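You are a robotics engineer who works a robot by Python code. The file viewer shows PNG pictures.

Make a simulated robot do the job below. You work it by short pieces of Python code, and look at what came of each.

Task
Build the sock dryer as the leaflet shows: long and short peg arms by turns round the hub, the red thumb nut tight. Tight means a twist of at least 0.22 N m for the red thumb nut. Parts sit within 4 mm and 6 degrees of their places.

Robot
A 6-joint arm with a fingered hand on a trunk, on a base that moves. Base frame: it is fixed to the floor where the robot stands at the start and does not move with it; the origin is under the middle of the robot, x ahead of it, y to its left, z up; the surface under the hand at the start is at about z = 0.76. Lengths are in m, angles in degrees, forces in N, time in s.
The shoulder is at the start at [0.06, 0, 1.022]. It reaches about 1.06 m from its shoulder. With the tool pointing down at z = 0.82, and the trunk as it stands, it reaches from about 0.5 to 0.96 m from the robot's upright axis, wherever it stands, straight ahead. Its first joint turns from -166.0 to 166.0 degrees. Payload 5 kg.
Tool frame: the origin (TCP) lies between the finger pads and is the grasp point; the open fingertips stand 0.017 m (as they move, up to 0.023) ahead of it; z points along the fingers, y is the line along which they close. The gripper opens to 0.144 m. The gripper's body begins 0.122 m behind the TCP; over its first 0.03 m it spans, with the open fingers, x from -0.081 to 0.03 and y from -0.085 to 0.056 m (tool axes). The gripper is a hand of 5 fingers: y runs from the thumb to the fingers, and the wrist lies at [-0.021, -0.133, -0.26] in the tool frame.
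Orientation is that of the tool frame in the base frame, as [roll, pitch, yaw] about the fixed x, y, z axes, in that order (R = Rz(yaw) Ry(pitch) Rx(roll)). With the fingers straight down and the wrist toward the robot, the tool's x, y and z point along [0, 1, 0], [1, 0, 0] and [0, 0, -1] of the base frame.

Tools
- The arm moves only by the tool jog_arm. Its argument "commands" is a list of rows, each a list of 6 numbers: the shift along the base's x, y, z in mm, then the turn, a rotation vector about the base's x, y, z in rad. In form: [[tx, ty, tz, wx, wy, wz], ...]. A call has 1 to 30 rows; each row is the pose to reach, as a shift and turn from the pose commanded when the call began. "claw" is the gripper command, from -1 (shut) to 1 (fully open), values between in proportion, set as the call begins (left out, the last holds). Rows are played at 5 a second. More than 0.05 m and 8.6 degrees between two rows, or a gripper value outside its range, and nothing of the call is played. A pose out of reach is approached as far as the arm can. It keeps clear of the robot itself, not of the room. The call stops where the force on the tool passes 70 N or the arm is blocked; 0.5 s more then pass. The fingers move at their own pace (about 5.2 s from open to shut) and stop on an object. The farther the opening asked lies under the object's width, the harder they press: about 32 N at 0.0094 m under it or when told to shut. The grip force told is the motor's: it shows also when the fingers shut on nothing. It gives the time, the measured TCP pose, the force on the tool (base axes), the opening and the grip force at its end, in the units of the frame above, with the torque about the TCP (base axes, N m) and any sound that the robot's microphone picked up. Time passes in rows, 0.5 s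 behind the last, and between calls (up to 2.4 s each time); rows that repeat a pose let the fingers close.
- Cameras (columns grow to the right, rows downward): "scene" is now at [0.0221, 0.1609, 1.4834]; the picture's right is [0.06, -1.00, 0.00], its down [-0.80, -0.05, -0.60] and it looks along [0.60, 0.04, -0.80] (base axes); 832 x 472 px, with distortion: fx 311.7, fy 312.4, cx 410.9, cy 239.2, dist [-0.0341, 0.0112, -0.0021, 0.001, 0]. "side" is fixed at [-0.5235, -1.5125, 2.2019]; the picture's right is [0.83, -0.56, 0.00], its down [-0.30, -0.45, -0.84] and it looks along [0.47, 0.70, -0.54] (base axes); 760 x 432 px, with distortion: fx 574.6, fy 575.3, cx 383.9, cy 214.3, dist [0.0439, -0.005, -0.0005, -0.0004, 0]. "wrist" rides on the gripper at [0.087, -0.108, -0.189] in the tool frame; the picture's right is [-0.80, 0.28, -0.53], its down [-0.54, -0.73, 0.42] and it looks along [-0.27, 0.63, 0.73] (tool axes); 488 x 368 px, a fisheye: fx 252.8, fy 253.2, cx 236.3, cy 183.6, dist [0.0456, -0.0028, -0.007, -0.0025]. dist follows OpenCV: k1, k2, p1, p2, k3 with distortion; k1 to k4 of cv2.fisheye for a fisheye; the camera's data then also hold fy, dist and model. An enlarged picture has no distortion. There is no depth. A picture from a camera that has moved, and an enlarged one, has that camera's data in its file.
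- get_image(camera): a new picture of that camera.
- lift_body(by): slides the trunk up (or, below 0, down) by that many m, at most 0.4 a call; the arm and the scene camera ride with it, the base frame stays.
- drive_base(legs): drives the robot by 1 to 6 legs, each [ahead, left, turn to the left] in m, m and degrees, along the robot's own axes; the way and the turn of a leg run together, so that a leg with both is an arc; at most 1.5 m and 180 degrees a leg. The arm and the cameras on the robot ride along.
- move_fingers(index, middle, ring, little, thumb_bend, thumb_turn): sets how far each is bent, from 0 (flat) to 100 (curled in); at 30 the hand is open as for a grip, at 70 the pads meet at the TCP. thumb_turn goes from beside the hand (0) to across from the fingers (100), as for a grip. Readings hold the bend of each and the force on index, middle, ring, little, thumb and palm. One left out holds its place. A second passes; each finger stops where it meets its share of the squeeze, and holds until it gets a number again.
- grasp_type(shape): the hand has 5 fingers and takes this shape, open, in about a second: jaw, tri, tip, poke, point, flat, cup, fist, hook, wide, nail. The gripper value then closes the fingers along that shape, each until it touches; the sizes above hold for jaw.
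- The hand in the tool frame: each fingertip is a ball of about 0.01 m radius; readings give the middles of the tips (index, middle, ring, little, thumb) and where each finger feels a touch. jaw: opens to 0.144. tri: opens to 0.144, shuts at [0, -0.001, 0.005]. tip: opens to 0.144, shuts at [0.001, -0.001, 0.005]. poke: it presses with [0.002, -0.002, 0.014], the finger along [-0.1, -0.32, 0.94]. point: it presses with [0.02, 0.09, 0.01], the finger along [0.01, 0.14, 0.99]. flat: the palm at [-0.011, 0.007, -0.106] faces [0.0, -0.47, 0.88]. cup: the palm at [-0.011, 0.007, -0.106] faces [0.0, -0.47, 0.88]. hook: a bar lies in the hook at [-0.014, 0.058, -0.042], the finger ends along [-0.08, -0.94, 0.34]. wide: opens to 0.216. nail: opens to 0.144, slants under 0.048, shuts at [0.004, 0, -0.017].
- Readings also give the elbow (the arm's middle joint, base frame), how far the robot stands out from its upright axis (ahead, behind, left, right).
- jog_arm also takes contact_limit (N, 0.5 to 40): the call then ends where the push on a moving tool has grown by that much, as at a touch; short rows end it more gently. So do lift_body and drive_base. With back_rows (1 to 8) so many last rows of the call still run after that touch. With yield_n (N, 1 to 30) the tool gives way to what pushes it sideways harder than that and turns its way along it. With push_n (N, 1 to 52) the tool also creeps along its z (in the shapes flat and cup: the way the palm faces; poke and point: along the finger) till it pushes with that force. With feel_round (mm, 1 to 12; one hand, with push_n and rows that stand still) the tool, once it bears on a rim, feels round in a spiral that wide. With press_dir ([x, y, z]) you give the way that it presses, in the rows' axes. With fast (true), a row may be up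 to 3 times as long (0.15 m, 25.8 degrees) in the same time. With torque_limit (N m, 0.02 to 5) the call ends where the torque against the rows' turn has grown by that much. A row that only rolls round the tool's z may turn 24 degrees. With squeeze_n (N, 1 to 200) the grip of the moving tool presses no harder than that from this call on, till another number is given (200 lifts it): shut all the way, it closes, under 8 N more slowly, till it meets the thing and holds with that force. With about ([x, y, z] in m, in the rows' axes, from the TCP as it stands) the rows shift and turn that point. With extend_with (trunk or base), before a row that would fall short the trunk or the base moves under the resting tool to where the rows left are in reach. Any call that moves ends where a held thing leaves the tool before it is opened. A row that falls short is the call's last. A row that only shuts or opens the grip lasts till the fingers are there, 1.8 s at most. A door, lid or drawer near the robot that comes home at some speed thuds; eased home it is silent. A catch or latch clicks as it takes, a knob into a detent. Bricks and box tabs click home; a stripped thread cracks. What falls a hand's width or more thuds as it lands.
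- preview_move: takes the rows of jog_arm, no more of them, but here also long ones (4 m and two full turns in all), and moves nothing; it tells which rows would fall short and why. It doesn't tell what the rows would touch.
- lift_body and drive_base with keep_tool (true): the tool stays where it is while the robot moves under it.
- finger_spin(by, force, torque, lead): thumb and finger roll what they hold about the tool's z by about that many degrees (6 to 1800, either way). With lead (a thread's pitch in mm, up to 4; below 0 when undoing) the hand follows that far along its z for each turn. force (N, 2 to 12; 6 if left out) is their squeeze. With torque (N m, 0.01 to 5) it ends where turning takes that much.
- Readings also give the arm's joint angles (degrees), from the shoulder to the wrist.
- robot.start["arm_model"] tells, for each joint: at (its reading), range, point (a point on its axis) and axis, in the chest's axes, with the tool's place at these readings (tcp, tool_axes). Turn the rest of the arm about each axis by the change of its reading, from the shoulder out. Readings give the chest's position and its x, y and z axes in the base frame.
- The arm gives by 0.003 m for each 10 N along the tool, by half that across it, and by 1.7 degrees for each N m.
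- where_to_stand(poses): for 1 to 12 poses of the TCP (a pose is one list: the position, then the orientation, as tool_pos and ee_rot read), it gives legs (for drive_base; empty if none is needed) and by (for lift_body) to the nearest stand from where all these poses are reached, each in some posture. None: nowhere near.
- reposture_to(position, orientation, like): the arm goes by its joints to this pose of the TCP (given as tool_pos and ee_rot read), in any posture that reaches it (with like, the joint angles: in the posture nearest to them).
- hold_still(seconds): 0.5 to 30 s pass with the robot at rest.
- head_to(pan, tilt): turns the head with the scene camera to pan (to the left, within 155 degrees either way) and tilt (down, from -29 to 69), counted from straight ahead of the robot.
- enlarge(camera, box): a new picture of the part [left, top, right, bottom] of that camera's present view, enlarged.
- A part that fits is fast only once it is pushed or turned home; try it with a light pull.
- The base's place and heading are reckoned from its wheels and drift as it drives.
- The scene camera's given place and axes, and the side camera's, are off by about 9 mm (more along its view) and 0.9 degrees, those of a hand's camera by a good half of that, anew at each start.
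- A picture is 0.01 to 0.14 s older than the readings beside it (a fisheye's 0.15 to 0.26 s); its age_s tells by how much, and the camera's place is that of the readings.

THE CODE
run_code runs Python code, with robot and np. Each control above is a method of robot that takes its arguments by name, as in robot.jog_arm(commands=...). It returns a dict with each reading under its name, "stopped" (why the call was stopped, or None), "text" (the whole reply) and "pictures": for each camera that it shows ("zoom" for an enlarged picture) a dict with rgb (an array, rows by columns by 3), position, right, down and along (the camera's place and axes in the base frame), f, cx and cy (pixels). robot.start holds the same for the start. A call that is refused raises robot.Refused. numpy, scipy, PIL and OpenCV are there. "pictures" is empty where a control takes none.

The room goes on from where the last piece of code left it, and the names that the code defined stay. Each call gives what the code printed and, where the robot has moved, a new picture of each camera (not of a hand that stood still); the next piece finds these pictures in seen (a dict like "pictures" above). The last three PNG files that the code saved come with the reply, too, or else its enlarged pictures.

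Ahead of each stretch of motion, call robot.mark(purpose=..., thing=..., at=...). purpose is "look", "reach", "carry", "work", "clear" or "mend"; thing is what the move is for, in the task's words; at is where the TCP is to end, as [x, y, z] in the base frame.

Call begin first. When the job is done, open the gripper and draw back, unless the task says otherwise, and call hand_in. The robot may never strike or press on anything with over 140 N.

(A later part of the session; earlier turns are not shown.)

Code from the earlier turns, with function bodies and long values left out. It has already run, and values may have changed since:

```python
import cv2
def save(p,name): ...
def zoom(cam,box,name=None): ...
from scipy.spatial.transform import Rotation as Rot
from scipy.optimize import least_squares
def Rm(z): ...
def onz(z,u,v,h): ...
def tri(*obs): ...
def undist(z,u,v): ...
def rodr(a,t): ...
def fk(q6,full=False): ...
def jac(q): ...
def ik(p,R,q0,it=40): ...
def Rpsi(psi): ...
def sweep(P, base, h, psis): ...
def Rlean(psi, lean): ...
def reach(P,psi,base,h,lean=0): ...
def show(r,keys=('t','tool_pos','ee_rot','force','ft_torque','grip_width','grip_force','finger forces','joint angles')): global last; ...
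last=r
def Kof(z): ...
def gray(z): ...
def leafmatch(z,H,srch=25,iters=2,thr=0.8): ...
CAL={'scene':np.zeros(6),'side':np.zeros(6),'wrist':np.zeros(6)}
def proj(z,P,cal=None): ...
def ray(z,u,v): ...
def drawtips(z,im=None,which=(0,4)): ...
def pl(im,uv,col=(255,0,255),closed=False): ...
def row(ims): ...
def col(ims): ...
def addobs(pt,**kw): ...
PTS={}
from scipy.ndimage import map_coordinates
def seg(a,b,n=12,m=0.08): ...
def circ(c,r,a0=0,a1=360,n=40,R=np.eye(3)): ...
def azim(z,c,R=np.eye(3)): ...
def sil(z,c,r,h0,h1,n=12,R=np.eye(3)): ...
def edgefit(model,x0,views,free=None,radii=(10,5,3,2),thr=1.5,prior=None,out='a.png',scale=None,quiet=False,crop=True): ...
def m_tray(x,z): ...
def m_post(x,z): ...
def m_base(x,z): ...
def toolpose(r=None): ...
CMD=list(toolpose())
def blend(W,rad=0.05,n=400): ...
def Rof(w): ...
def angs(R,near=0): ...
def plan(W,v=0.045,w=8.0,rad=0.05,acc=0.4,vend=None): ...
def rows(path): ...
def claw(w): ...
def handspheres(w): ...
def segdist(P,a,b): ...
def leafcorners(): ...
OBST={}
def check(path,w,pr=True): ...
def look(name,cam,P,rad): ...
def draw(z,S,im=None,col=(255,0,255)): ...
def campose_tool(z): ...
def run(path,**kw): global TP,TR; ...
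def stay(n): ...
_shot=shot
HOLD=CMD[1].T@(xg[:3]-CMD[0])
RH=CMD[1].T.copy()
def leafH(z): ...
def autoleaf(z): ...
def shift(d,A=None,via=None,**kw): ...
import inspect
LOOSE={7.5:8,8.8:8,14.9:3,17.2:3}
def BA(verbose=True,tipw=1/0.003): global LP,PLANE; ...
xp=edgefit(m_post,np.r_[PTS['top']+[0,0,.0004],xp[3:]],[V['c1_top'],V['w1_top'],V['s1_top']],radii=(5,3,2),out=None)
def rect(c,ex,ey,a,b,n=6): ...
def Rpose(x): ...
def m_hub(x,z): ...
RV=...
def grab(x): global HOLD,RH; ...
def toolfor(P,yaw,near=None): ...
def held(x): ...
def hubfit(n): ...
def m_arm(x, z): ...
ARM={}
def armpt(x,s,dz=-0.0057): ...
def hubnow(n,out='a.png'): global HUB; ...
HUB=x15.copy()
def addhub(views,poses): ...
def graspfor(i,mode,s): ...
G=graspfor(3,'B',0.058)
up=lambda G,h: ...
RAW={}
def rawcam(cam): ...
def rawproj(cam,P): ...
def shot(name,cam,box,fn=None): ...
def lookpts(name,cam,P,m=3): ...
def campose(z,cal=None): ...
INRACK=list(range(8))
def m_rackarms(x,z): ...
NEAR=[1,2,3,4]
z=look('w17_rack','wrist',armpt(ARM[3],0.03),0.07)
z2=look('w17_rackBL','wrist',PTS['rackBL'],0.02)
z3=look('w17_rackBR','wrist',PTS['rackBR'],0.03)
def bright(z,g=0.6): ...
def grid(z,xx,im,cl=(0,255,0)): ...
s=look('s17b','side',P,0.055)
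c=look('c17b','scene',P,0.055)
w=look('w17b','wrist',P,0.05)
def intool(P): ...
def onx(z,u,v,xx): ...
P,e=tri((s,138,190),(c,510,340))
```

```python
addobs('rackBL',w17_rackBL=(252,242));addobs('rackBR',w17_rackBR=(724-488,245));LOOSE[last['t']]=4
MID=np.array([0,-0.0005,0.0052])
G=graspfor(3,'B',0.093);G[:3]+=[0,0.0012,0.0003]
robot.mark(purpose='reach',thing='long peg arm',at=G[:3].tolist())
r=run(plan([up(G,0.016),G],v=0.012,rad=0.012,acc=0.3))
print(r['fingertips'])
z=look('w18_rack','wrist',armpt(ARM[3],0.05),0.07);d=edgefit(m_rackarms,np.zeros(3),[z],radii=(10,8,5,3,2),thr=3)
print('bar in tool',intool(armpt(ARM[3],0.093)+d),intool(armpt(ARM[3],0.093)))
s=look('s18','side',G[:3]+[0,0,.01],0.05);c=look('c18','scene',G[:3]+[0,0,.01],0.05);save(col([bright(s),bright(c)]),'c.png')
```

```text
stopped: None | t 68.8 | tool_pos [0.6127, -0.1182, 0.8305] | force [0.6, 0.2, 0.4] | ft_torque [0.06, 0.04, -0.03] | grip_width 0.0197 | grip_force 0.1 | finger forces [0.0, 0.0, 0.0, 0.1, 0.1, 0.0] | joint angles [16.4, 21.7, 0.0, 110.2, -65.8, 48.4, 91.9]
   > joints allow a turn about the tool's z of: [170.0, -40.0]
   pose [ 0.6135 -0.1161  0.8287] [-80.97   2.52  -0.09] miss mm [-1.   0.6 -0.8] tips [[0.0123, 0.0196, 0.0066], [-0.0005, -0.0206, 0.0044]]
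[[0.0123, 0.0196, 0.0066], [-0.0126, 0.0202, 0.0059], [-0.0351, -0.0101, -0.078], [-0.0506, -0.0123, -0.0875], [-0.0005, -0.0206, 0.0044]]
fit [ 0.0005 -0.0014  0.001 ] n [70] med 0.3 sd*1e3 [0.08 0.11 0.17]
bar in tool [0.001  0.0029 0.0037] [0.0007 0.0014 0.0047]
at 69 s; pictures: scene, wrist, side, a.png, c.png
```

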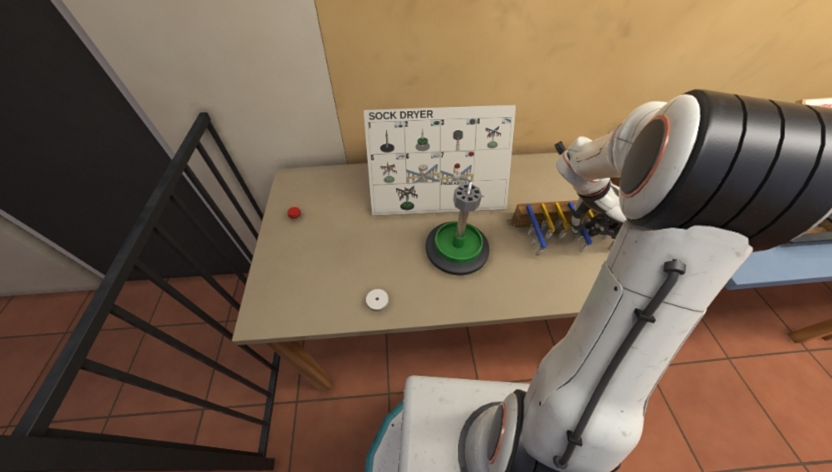

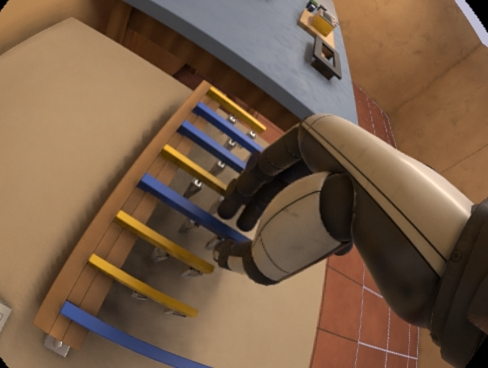

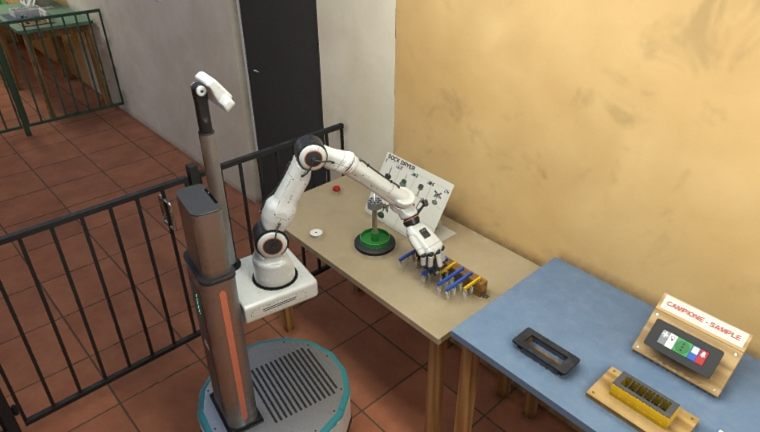

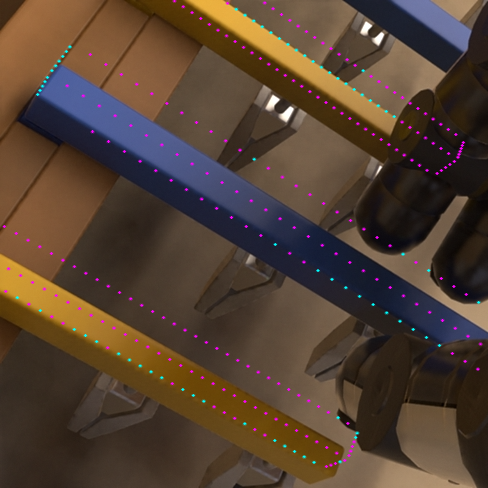

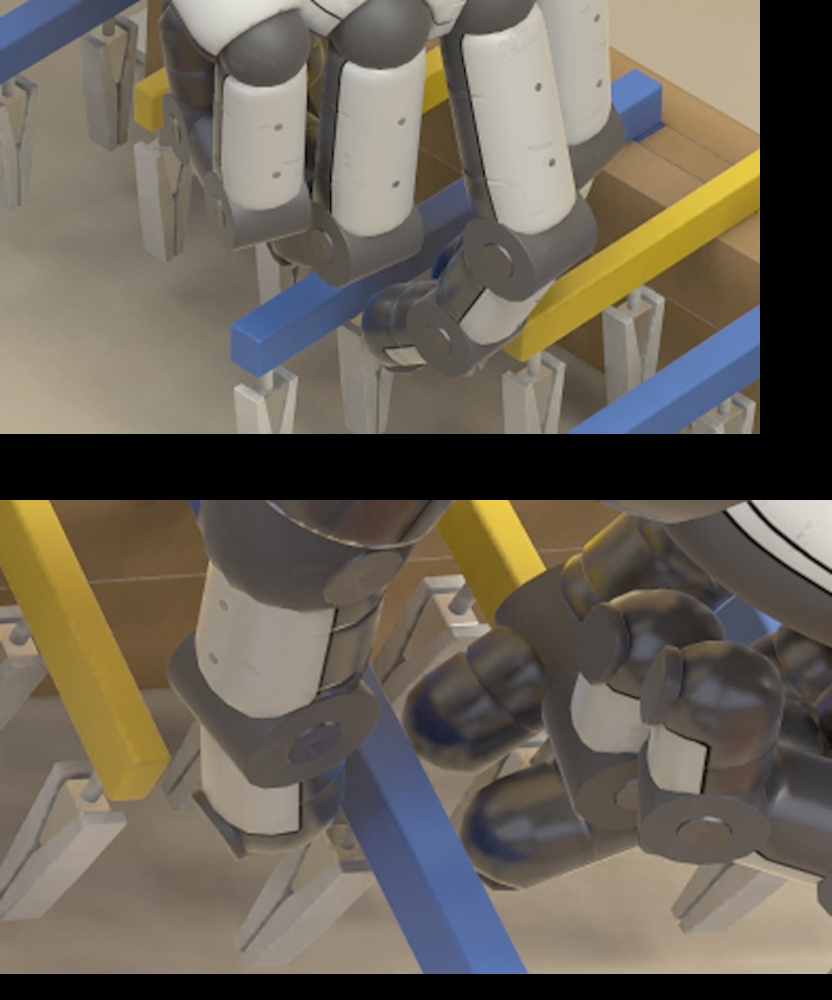

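```python
def coarse(model,x,z,rad=40,cap=6.0):
    if 'sm' not in z: z['sm']=cv2.GaussianBlur(z['rgb'].astype(np.float32),(0,0),1.0)
    sm=cv2.GaussianBlur(z['sm'],(0,0),1.0);gx=cv2.Sobel(sm,-1,1,0)/8;gy=cv2.Sobel(sm,-1,0,1)/8
    S=model(x,z)
    if S.shape[1]>6: S=S[S[:,6]>0]
    p=proj(z,S[:,:3]);t=proj(z,S[:,:3]+1e-4*S[:,3:6])-p;t/=np.linalg.norm(t,axis=1)[:,None]+1e-12
    H,W=sm.shape[:2];k=(p[:,0]>0)&(p[:,1]>0)&(p[:,0]<W)&(p[:,1]<H);p=p[k].round().astype(int);t=t[k]
    o=np.arange(-rad,rad+1);U=p[:,0,None,None]+o[None,None,:]+0*o[None,:,None];Vv=p[:,1,None,None]+o[None,:,None]+0*o[None,None,:]
    ins=(U>=0)&(U<W)&(Vv>=0)&(Vv<H);U=U.clip(0,W-1);Vv=Vv.clip(0,H-1)
    gn=np.linalg.norm(-t[:,1,None,None,None]*gx[Vv,U]+t[:,0,None,None,None]*gy[Vv,U],axis=-1);gt=np.linalg.norm(t[:,0,None,None,None]*gx[Vv,U]+t[:,1,None,None,None]*gy[Vv,U],axis=-1)
    sc=(np.sqrt(np.clip(gn-2*gt,0,cap))*ins).sum(0);j,i=np.unravel_index(sc.argmax(),sc.shape)
    c=S[k,:3].mean(0);oo,R=campose(z);dist=np.linalg.norm(c-oo);_,dd=ray(z,*(proj(z,c)+[o[i],o[j]]));return oo+dd*dist-c
d0=coarse(m_rackarms,np.zeros(3),z);print(d0)
d=edgefit(m_rackarms,d0,[z],radii=(6,5,3,2),thr=3)
print('bar in tool',intool(armpt(ARM[3],0.093)+d),intool(armpt(ARM[3],0.093)))
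z=look('w18b_rack','wrist',armpt(ARM[3],0.05),0.07);d=edgefit(m_rackarms,coarse(m_rackarms,np.zeros(3),z),[z],radii=(6,5,3,2),thr=3);print(z['tp'],z['age_s'])
save(col([drawtips(s,bright(s),which=(0,1,4)),drawtips(c,bright(c),which=(0,1,4))]),'c.png')
```

```text
[ 0.0003  0.0027 -0.0016]
fit [ 0.0001  0.0019 -0.0031] n [239] med 0.33 sd*1e3 [0.08 0.06 0.12]
bar in tool [ 0.001  -0.0005  0.0078] [0.0007 0.0014 0.0047]
fit [ 0.0001  0.0019 -0.003 ] n [235] med 0.31 sd*1e3 [0.08 0.06 0.12]
[ 0.6135 -0.1161  0.8287] 0.201
at 69 s; pictures: a.png, c.png
```

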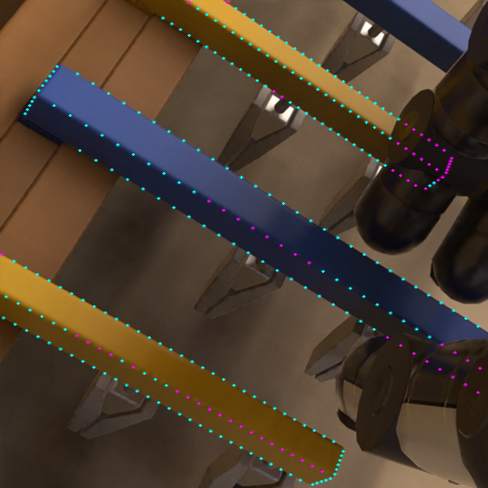

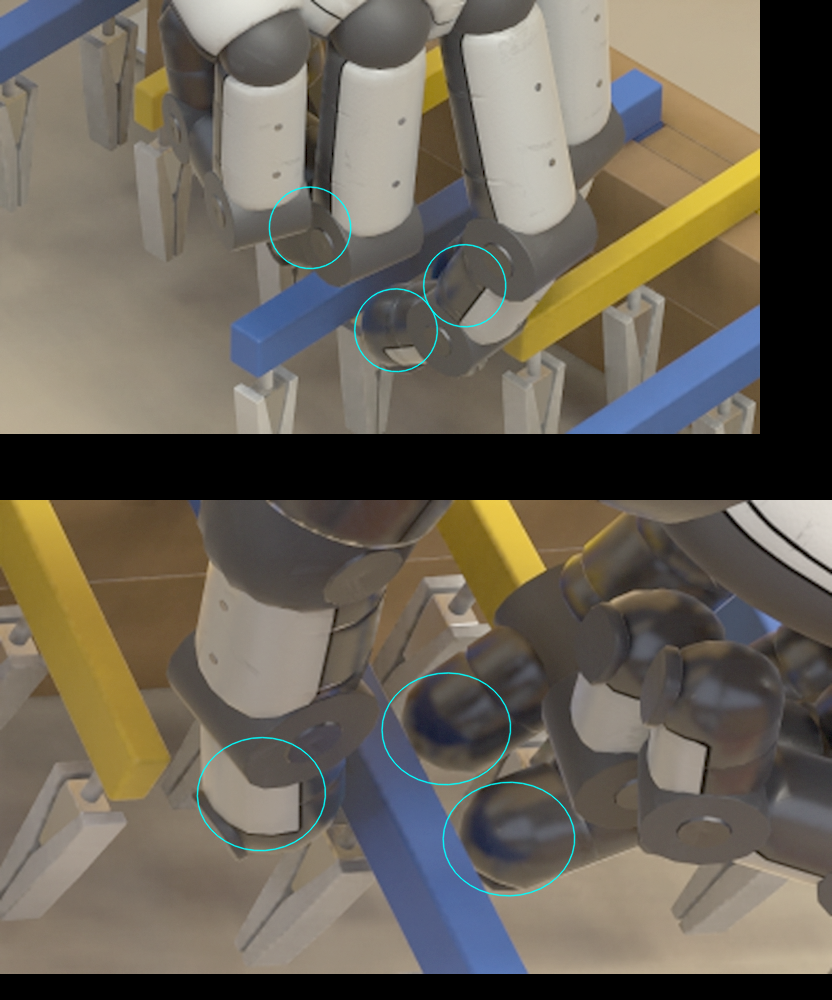

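```python
r=run(stay(1),claw=-1,squeeze_n=16);print(r['fingertips'])
NEAR=[1,2,4]
z=look('w19_rack','wrist',armpt(ARM[3],0.05),0.07);d=edgefit(m_rackarms,coarse(m_rackarms,np.zeros(3),z),[z],radii=(6,5,3,2),thr=3,out=None)
x=ARM[3].copy();x[:3]+=d;xa=edgefit(m_arm,x,[z],free=range(6),radii=(8,6,5,3,2),thr=2,prior=[.002]*3+[.02]*7);print(np.degrees(xa[3:6]))
print('bar in tool',intool(armpt(xa,0.093)),intool(armpt(xa,0.0)))
s=look('s19','side',armpt(ARM[3],0.07),0.075);c=look('c19','scene',armpt(ARM[3],0.07),0.075)
xa2=edgefit(m_arm,ARM[3],[s,c],free=range(6),radii=(8,6,5,3,2),thr=2,out='b.png');print(np.degrees(xa2[3:6]))
```

```text
stopped: None | t 70.3 | tool_pos [0.6118, -0.1183, 0.8323] | force [0.3, -0.7, -0.6] | ft_torque [0.0, -0.04, -0.01] | grip_width 0.0063 | grip_force 16.3 | finger forces [7.8, 6.7, 0.1, 0.0, 14.2, 0.0] | joint angles [16.4, 21.6, 0.0, 110.2, -65.9, 48.4, 91.9]
   > mean force: [0.24, 0.01, 0.16]
   > touch: [[0.0134, 0.0047, 0.0063], [-0.0125, 0.0051, 0.0058], -, -, [0.0001, -0.005, 0.0036]]
   > joints allow a turn about the tool's z of: [170.0, -40.0]
   pose [ 0.6134 -0.1162  0.8293] [-80.99   2.54  -0.14] miss mm [-0.1 -0.1  0.6] tips [[0.0124, 0.0127, 0.0055], [-0.0005, -0.0134, 0.0046]]
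[[0.0124, 0.0127, 0.0055], [-0.012, 0.0121, 0.0053], [-0.0352, -0.0101, -0.0873], [-0.0513, -0.0112, -0.0946], [-0.0005, -0.0134, 0.0046]]
fit [ 0.      0.0017 -0.0004] n [157] med 0.25 sd*1e3 [0.08 0.07 0.14]
fit [ 0.7072 -0.1034  0.8297  0.0895 -0.0396  3.3163  0.1397  0.0049  0.0112  0.    ] n [83] med 0.19 sd*1e3 [ 0.22  0.6   1.04 10.3  11.48  7.98]
[  5.1257  -2.2702 190.0074]
bar in tool [0.0016 0.0029 0.0104] [0.0946 0.0015 0.0094]
fit [ 0.7065 -0.1031  0.8333  0.0374 -0.0259  3.2999  0.1397  0.0049  0.0112  0.    ] n [95, 81] med 0.34 sd*1e3 [0.07 0.05 0.06 6.62 1.33 0.61]
[  2.1453  -1.4853 189.0692]
at 70 s; pictures: scene, wrist, side, a.png, b.png
```

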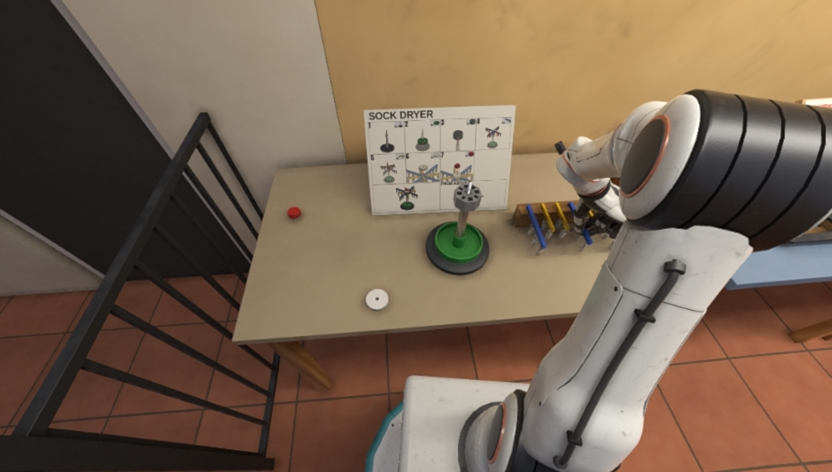

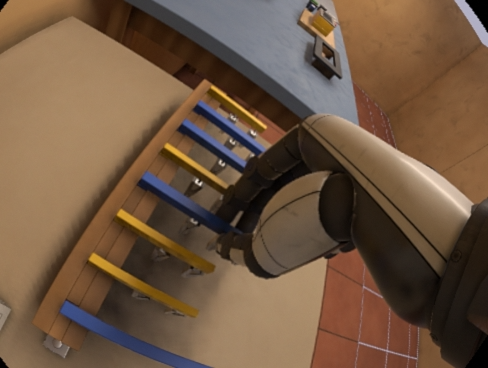

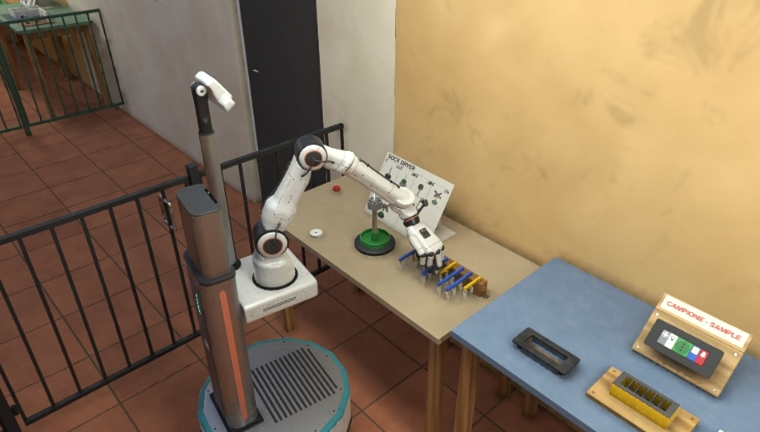

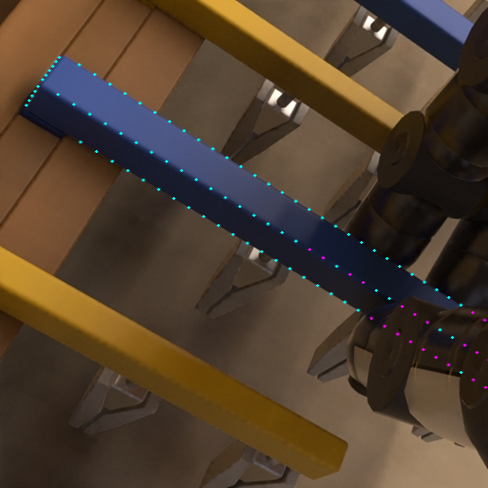

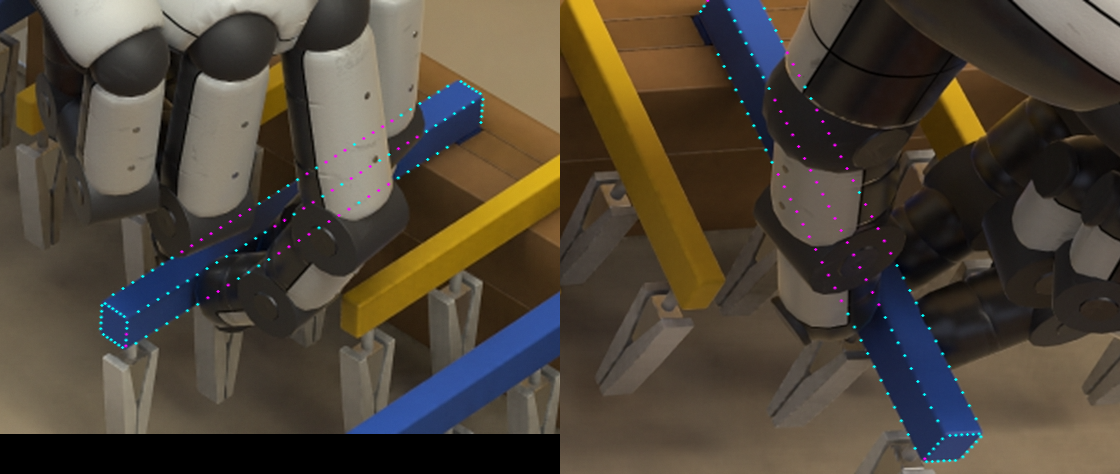

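```python
PLACED={}
def armspheres(L):
    S=[[s,0,-.006,.008] for s in np.linspace(0,L-.003,14)]+[[0,0,-h,.007] for h in (.016,.024,.031)]
    for s in np.arange(L-.007,.04,-.037): S+=[[s,0,-h,.008] for h in (.022,.034,.046)]
    return np.array(S)
def socket(k):
    th=HUB[5]+k*np.pi/4;return HUB[:3]+Rpose(HUB)@[.02053*np.cos(k*np.pi/4),.02053*np.sin(k*np.pi/4),0],th
def setobst(skip=None):
    for k in list(OBST):
        if k!='hub': del OBST[k]
    for i in INRACK:
        if i!=skip: OBST['r%d'%i]=(armpt(ARM[i],0),armpt(ARM[i],ARM[i][6]-.003),0.006)
    for k,x in PLACED.items():
        OBST['p%d'%k]=(armpt(x,0),armpt(x,x[6]-.003),0.006);OBST['pp%d'%k]=(armpt(x,.05,-.035),armpt(x,x[6]-.007,-.035),0.012)
def checkheld(path,L):
    S=armspheres(L);best={};LC=leafcorners();e1=LC[2]-LC[3];e2=LC[0]-LC[3]
    for i,(p,R) in enumerate(path):
        P=p+R@HOLD+S[:,:3]@(R@RH).T;r=S[:,3]
        a=np.clip((P-LC[3])@e1/(e1@e1),0,1);b=np.clip((P-LC[3])@e2/(e2@e2),0,1)
        d={'leaf':np.linalg.norm(P-LC[3]-a[:,None]*e1-b[:,None]*e2,axis=1)-r-.003,'stud':segdist(P,[*xp[:2],.77],xp[:3]-[0,0,.003])-.004-r,
           'hub':np.hypot(np.maximum(np.hypot(*(P[:,:2]-HUB[:2]).T)-.032,0),np.maximum(np.abs(P[:,2]-HUB[2]+.016)-.016,0))-r}
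        for k,(a_,b_,r_) in OBST.items():
            if k!='hub': d[k]=segdist(P,a_,b_)-r-r_
        for k,v in d.items():
            if v.min()<best.get(k,(9,))[0]: best[k]=(float(v.min()),i)
    print('held clear',{k:(round(v[0]*1000),v[1]) for k,v in best.items() if v[0]<0.05});return best
CUR=xa2.copy();CUR[3]=0.02;grab(CUR);INRACK.remove(3);setobst()
K=6;S,th=socket(K);T=toolfor(S+[0,0,0.012+0.034],th,near=10);print(T)
a0=angs(CMD[1]);out=np.array([np.cos(th),np.sin(th),0,0,0,0])
p=plan([[*(CMD[0]+[0,0,0.08]),*a0],up(T,0.03)+0.04*out,up(T,0.02),T],v=0.035,w=7.5,rad=[0.025,0.05,0.015],acc=0.13)
check(p,0.01);checkheld(p,0.14)
robot.mark(purpose='carry',thing='long peg arm',at=(T[:3]-[0,0,0.034]).tolist())
r=run(p)
```

```text
[ 0.5929  0.1089  1.0256 10.5416  0.8895 -1.0352]
rows 21 clear {'table': (61, 0, 12), 'r1': (50, 0, 1), 'r2': (11, 0, 0), 'r4': (12, 0, 13), 'r5': (47, 0, 14)} q end [ 13.  -8. 117.  13.  45. -50.] max dq [ 1.9  3.3  2.2  9.6  4.1 15. ] err 0.1 min sv 0.065
held clear {'stud': (10, 20), 'hub': (8, 20), 'r2': (28, 2), 'r4': (28, 1)}
stopped: None | t 75.0 | tool_pos [0.5914, 0.1075, 1.0289] | force [0.1, 0.0, 0.2] | ft_torque [-0.01, 0.03, 0.01] | grip_width 0.0064 | grip_force 15.6 | finger forces [7.7, 7.2, 0.0, 0.0, 14.9, 0.1] | joint angles [13.7, -8.2, 0.0, 116.4, 12.9, 45.3, -50.4]
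   > touch: [[0.0121, 0.0042, 0.0051], [-0.0119, 0.005, 0.005], -, -, [0.0002, -0.0047, 0.0039]]
   > joints allow a turn about the tool's z of: [170.0, -100.0]
   pose [0.5919 0.11   1.0256] [10.44  0.79 -1.05] miss mm [-1.   1.1 -0. ] tips [[0.0124, 0.0127, 0.0055], [-0.0005, -0.0134, 0.0046]]
at 75 s; pictures: scene, wrist, side
```

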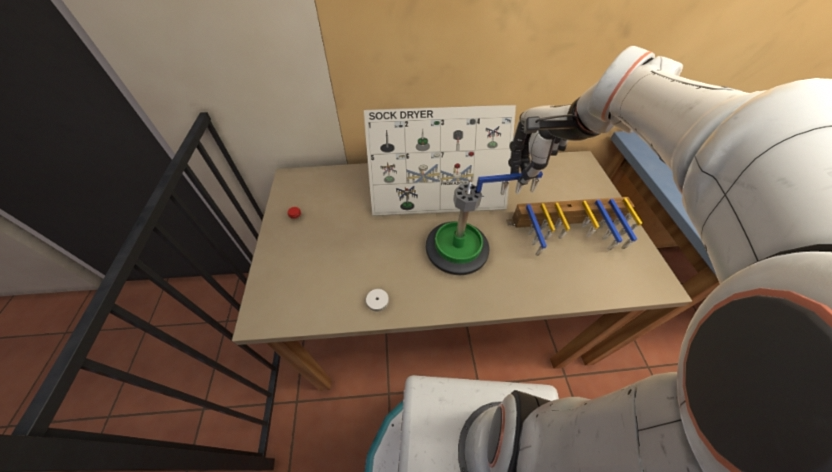

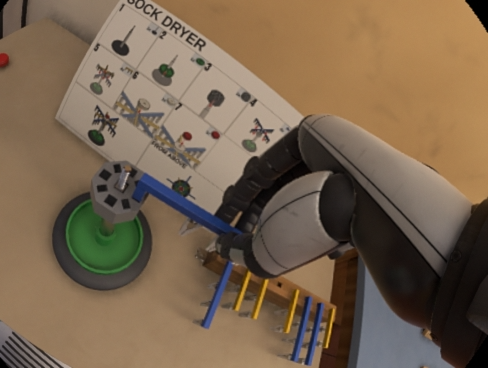

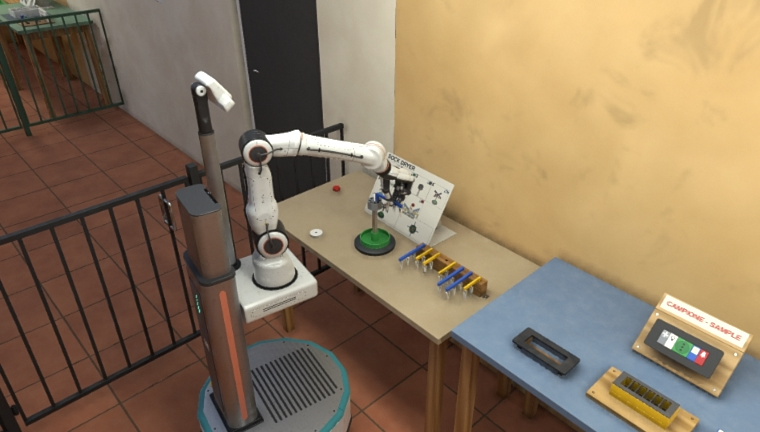

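```python
CAMS=(('c','scene'),('s','side'),('w','wrist'))
x=held(CUR);x[9]=0.018
near=[look('%s20_n'%k,c,(x[:3]+HUB[:3])/2,0.04) for k,c in CAMS]
far=[lookpts('%s20_f'%k,c,[armpt(x,-.01,.01),armpt(x,-.01,-.04),armpt(x,x[6]+.005,.01),armpt(x,x[6]+.005,-.02)]) for k,c in CAMS]
save(col([bright(z,.7) for z in near]),'a.png');save(col([draw(z,m_arm(x,z)) for z in far]),'b.png')
```

```text
at 75 s; pictures: a.png, b.png
```

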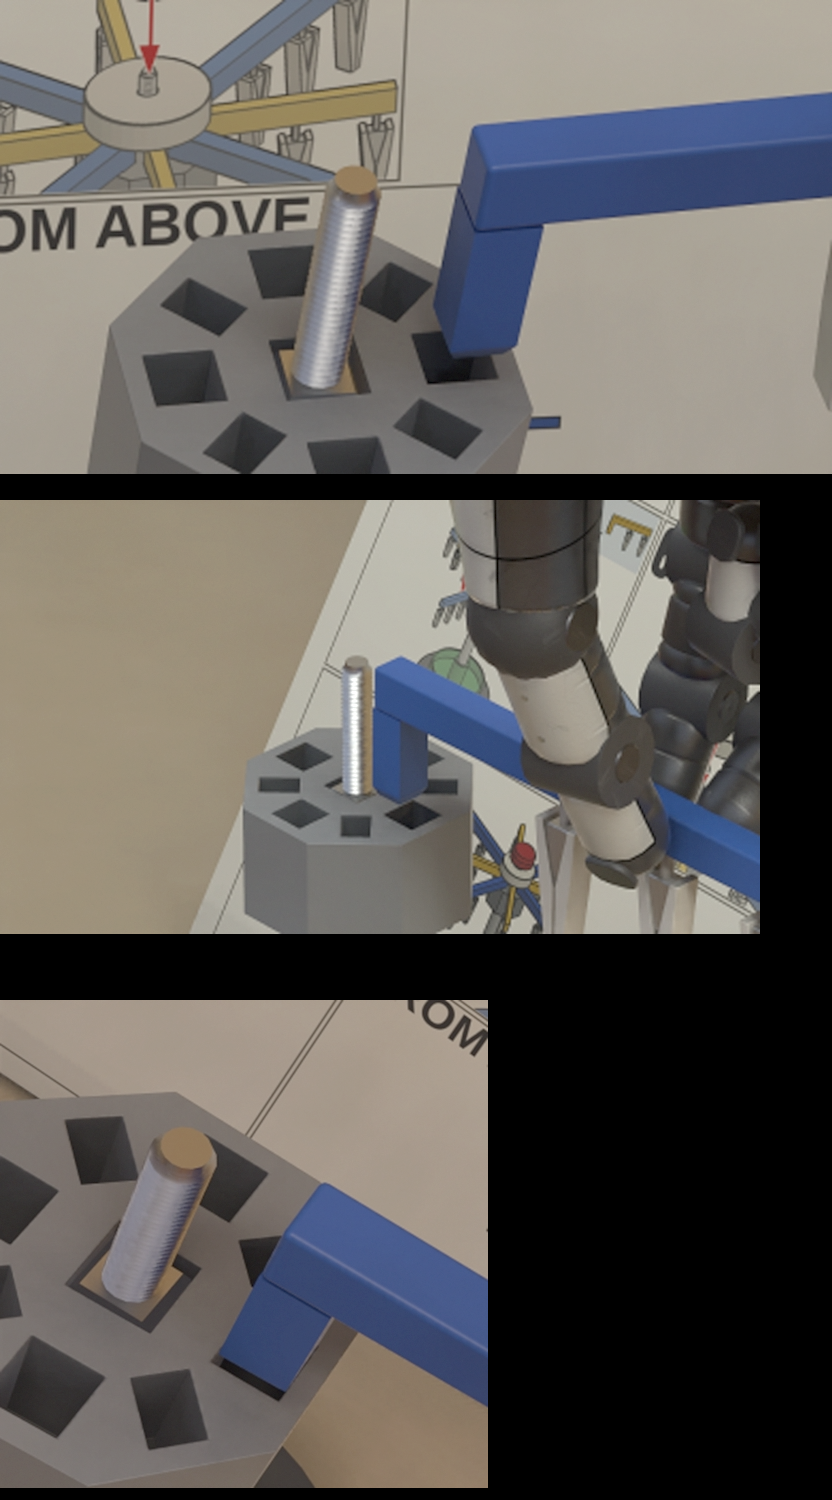

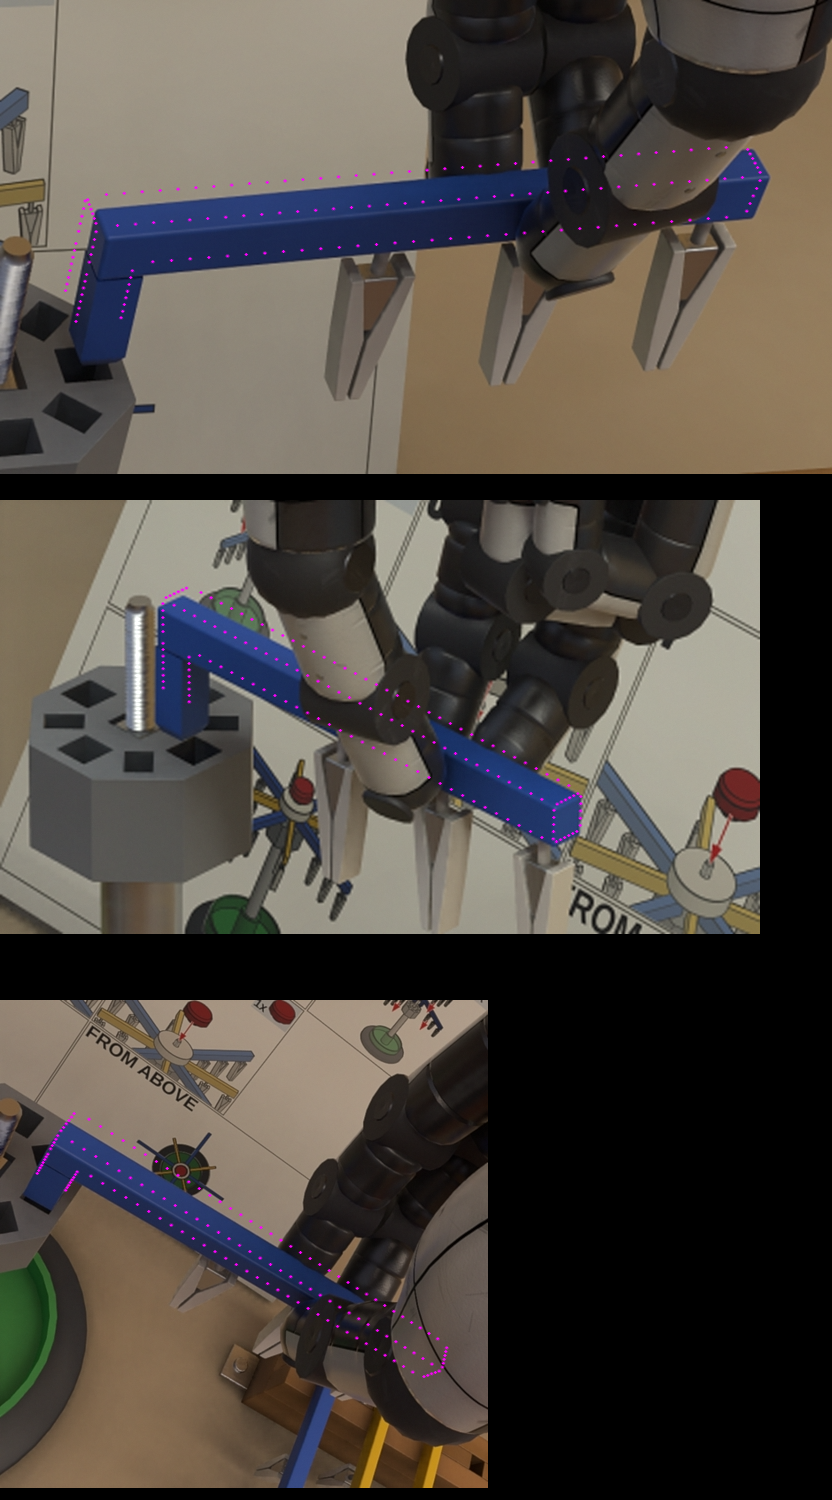

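```python
def m_arm(x,z):
    c=x[:3];R=Rpose(x);L,w,h,tl=x[6:10];a=0.0049;o=R.T@(campose(z)[0]-c);E=[]
    f=dict(top=True,bot=False,l=o[1]>w,r=o[1]<-w,out=o[0]>L,inn=o[0]<-a,to=o[0]>a)
    def add(p,q,n,f1,f2,inw,vis=True):
        s=seg(c+R@p,c+R@q,n,0.15 if n<10 else 0.04);E.append(np.c_[s,np.full(n,(f[f1] or f[f2]) and vis),np.full(n,f[f1]!=f[f2]),np.tile(R@inw,(n,1))])
    for s,k in ((1,'l'),(-1,'r')):
        add([-a,s*w,0],[L,s*w,0],36,'top',k,[0,-s,-1]);add([a,s*w,-h],[L,s*w,-h],32,k,'bot',[0,-s,1])
        add([L,s*w,0],[L,s*w,-h],5,'out',k,[-1,-s,0]);add([-a,s*w,0],[-a,s*w,-h],5,'inn',k,[1,-s,0])
        if tl>0:
            add([-a,s*w,-h],[-a,s*w,-h-tl],14,'inn',k,[1,-s,0]);add([a,s*w,-h],[a,s*w,-h-tl],14,k,'to',[-1,-s,0],f[k])
    add([L,-w,0],[L,w,0],6,'top','out',[-1,0,-1]);add([-a,-w,0],[-a,w,0],6,'top','inn',[1,0,-1]);add([L,-w,-h],[L,w,-h],6,'out','bot',[-1,0,1])
    return np.vstack(E)
def colmask(z,blue):
    I=cv2.GaussianBlur(z['rgb'].astype(np.float32),(0,0),1.0);R_,G_,B_=I[...,0],I[...,1],I[...,2]
    return ((B_-R_)/(B_+R_+10)>0.14) if blue else (((G_-B_)/(G_+B_+10)>0.47)&(R_>G_))
def silfit(x0,views,blue,radii=(.008,.005,.003,.0015)):
    x=np.array(x0,float);free=list(range(6));ms=[cv2.GaussianBlur(colmask(z,blue).astype(np.float32),(0,0),1.2) for z in views]
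    for rm in radii:
        M=[]
        for z,m in zip(views,ms):
            S=m_arm(x,z);p=proj(z,S[:,:3]);t=proj(z,S[:,:3]+1e-4*S[:,3:6])-p;t/=np.linalg.norm(t,axis=1)[:,None]+1e-12;n=np.c_[-t[:,1],t[:,0]]
            n*=np.sign(((proj(z,S[:,:3]+1e-3*S[:,8:11])-p)*n).sum(1))[:,None];sc=z['f']/np.linalg.norm(x[:3]-campose(z)[0]);rad=max(4,rm*sc);s=np.arange(-rad,rad,0.5)
            smp=lambda q:map_coordinates(m,[q[...,1],q[...,0]],order=1,mode='nearest')
            q=p[:,None]+s[None,:,None]*n[:,None];g=smp(q+1.5*n[:,None])-smp(q-1.5*n[:,None]);gt=np.abs(smp(q+1.5*t[:,None])-smp(q-1.5*t[:,None]))
            k=np.argmax((g-2*gt)*np.exp(-0.1*(s/rad)**2),1);i=np.arange(len(k))
            ok=(g[i,k]-2*gt[i,k]>0.4)&(S[:,6]>0)&(S[:,7]>0)&(p.min(1)>0)&(p[:,0]<m.shape[1])&(p[:,1]<m.shape[0]);M.append((z,ok,q[i,k],n,sc))
        def res(y):
            xx=x.copy();xx[free]=y
            return np.concatenate([(((proj(z,m_arm(xx,z)[:,:3])-e)*n).sum(1))[ok]/sc*1000 for z,ok,e,n,sc in M]+[(y-np.array(x0)[:6])/np.array([.01]*3+[.08]*3)])
        x[free]=least_squares(res,x[free],loss='cauchy',f_scale=rm*200,x_scale='jac').x
    return x
src=inspect.getsource(edgefit) if False else None
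def armfit(x0,views,blue,out='a.png',free=range(6)):
    x=silfit(x0,views,blue)
    ms={id(z):cv2.dilate(colmask(z,blue).astype(np.uint8),np.ones((7,7))) for z in views};fix={}
    for z in views:
        p=proj(z,m_arm(x,z)[:,:3]);fix[id(z)]=map_coordinates(ms[id(z)],[p[:,1],p[:,0]],order=0)>0
    def mod(x,z):
        S=m_arm(x,z);S[:,6]*=fix[id(z)];return S
    return edgefit(mod,x,views,free=free,radii=(3,2),thr=1.5,out=out,quiet=True,prior=[.001]*3+[.02]*7)
def regview(zs):
    # shift wrist views so that the hub lies where the fixed cameras see it
    z=zs[0];z['off']=0;x=HUB.copy();x[:3]+=coarse(m_hub,x,z,rad=35);x=edgefit(m_hub,x,[z],free=[0,1,2],radii=(6,5,3,2),thr=1.0,out=None,quiet=True,prior=[.001]*15)
    for v in zs: v['off']=HUB[:3]-x[:3]
    print('wrist offset',(z['off']*1000).round(1))
def tiperr(x,K):
    S,th=socket(K);R=Rpose(x);tip=x[:3]-R[:,2]*TLEN;Rs=rodr([0,0,1],th);e=Rs.T@(tip-S);a=Rot.from_matrix(Rs.T@R).as_rotvec()
    print('tip (radial, across, up) mm',(e*1000).round(2),'roll,pitch,yaw',np.degrees(a).round(2));return e
TLEN=0.038
HUB=edgefit(m_hub,HUB,near[:2],free=[0,1,2,5],radii=(5,3,2),thr=1.0,quiet=True,out=None);print(HUB[:3],np.degrees(HUB[5]))
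regview([near[2],far[2]])
x[9]=0.022;x20=armfit(x,near+far,True,free=[0,1,2,3,4,5,6,7,8]);print(x20);tiperr(x20,K)
def sheet(x,views,name='a.png',extra=None):
    ims=[]
    for z in views:
        im=bright(z,.75);draw(z,m_arm(x,z),im,(0,255,255))
        if extra is not None: draw(z,extra(z),im,(255,0,255))
        if im.shape[1]>520:
            c=int(np.clip(proj(z,x[:3] if z['name'][-1]=='n' else armpt(x,x[6]/2))[0],260,im.shape[1]-260));im=im[:,c-260:c+260]
        ims.append(im)
    save(col([row(ims[i:i+3]) for i in range(0,len(ims),3)]),name)
def tiprect(x): R=Rpose(x);return np.vstack(rect(x[:3]-R[:,2]*TLEN,R[:,0],R[:,1],.004,x[7]-.001))
sheet(x20,near+far,extra=lambda z:tiprect(x20))
```

```text
[0.5734 0.2219 0.981 ] 10.618861172810009
wrist offset [ 1.  -1.7  0.8]
[ 0.5738  0.201   1.0258 -0.0026  0.036  -1.358   0.1411  0.005   0.0109  0.022 ]
tip (radial, across, up) mm [-0.01 -4.91  6.83] roll,pitch,yaw [-2.05  0.26  1.57]
at 75 s; pictures: a.png
```

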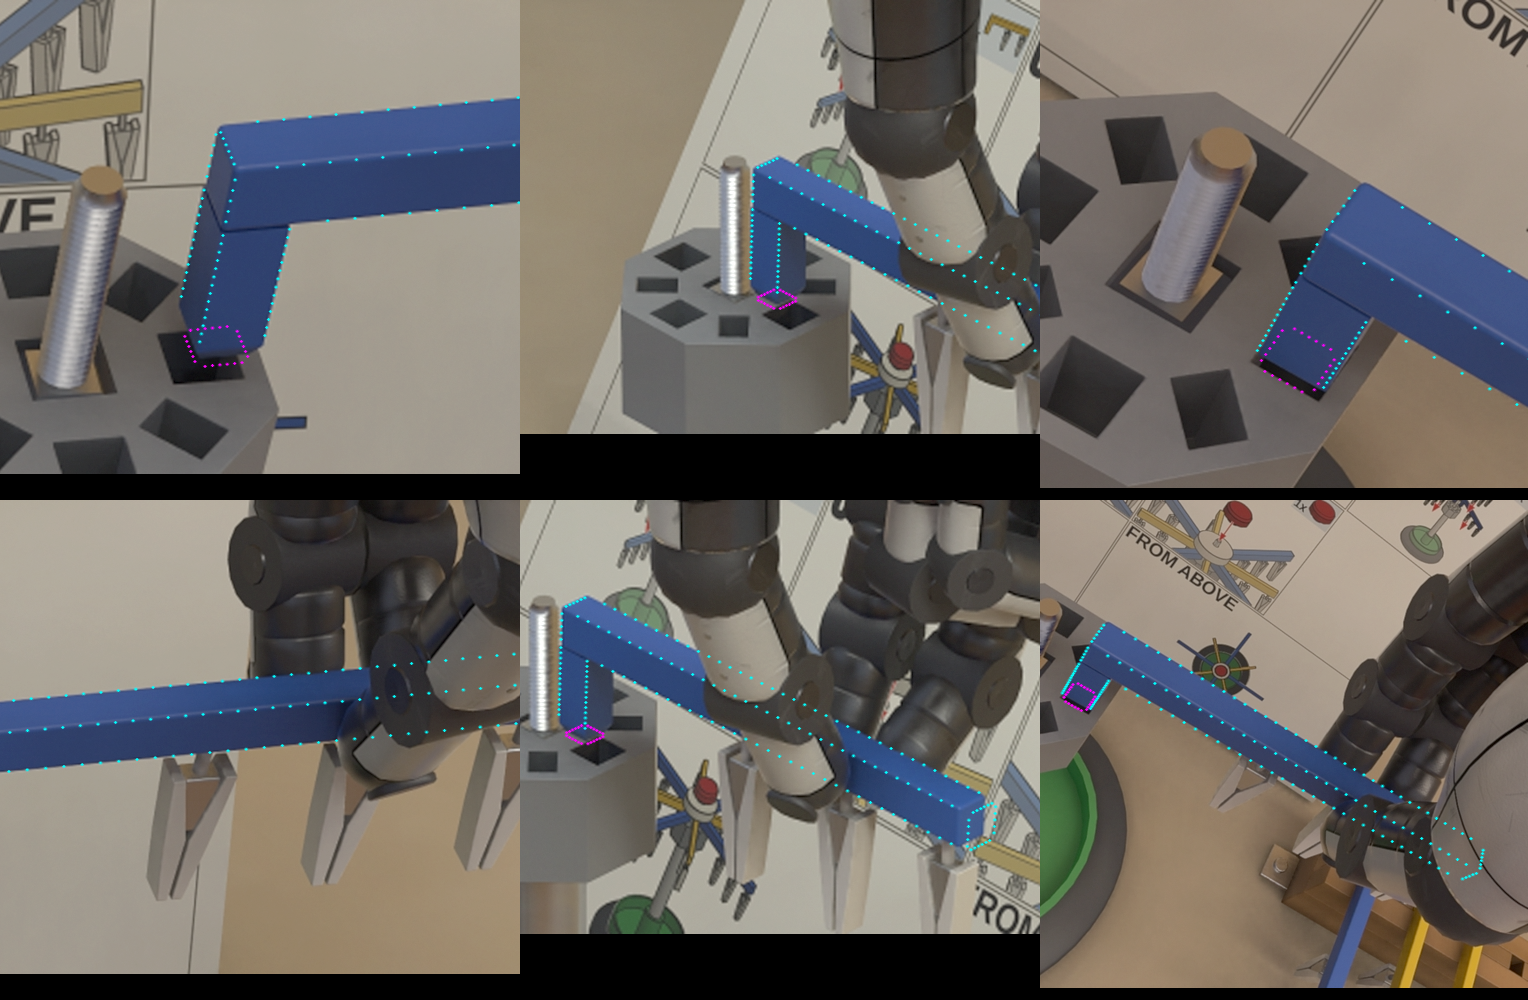

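```python
x=x20.copy();x[6]=0.137;TLEN=0.036
x20=armfit(x,near+far,True,free=[0,1,2,3,4,5,6,7,8],out=None);print(x20);tiperr(x20,K)
xb_=armfit(x20,near[:2]+far[:2],True,free=[0,1,2,3,4,5,6,7,8],out=None);print(xb_);tiperr(xb_,K)
save(col([draw(z,m_arm(x20,z),bright(z,.75),(0,255,255)) for z in far[:2]]),'a.png')
save(col([draw(z,m_arm(ARM[0],z),bright(z,.75),(0,255,255)) for z in (RV[0],RV[2],RV[4])]),'b.png')
```

```text
[ 0.5737  0.2009  1.0258  0.0009  0.0358 -1.3542  0.1376  0.005   0.0109  0.022 ]
tip (radial, across, up) mm [-0.09 -4.85  8.86] roll,pitch,yaw [-2.    0.46  1.79]
[ 0.5733  0.201   1.0261  0.0033  0.0229 -1.3547  0.1379  0.0049  0.011   0.022 ]
tip (radial, across, up) mm [-0.21 -4.74  9.16] roll,pitch,yaw [-1.25  0.45  1.77]
at 75 s; pictures: a.png, b.png
```

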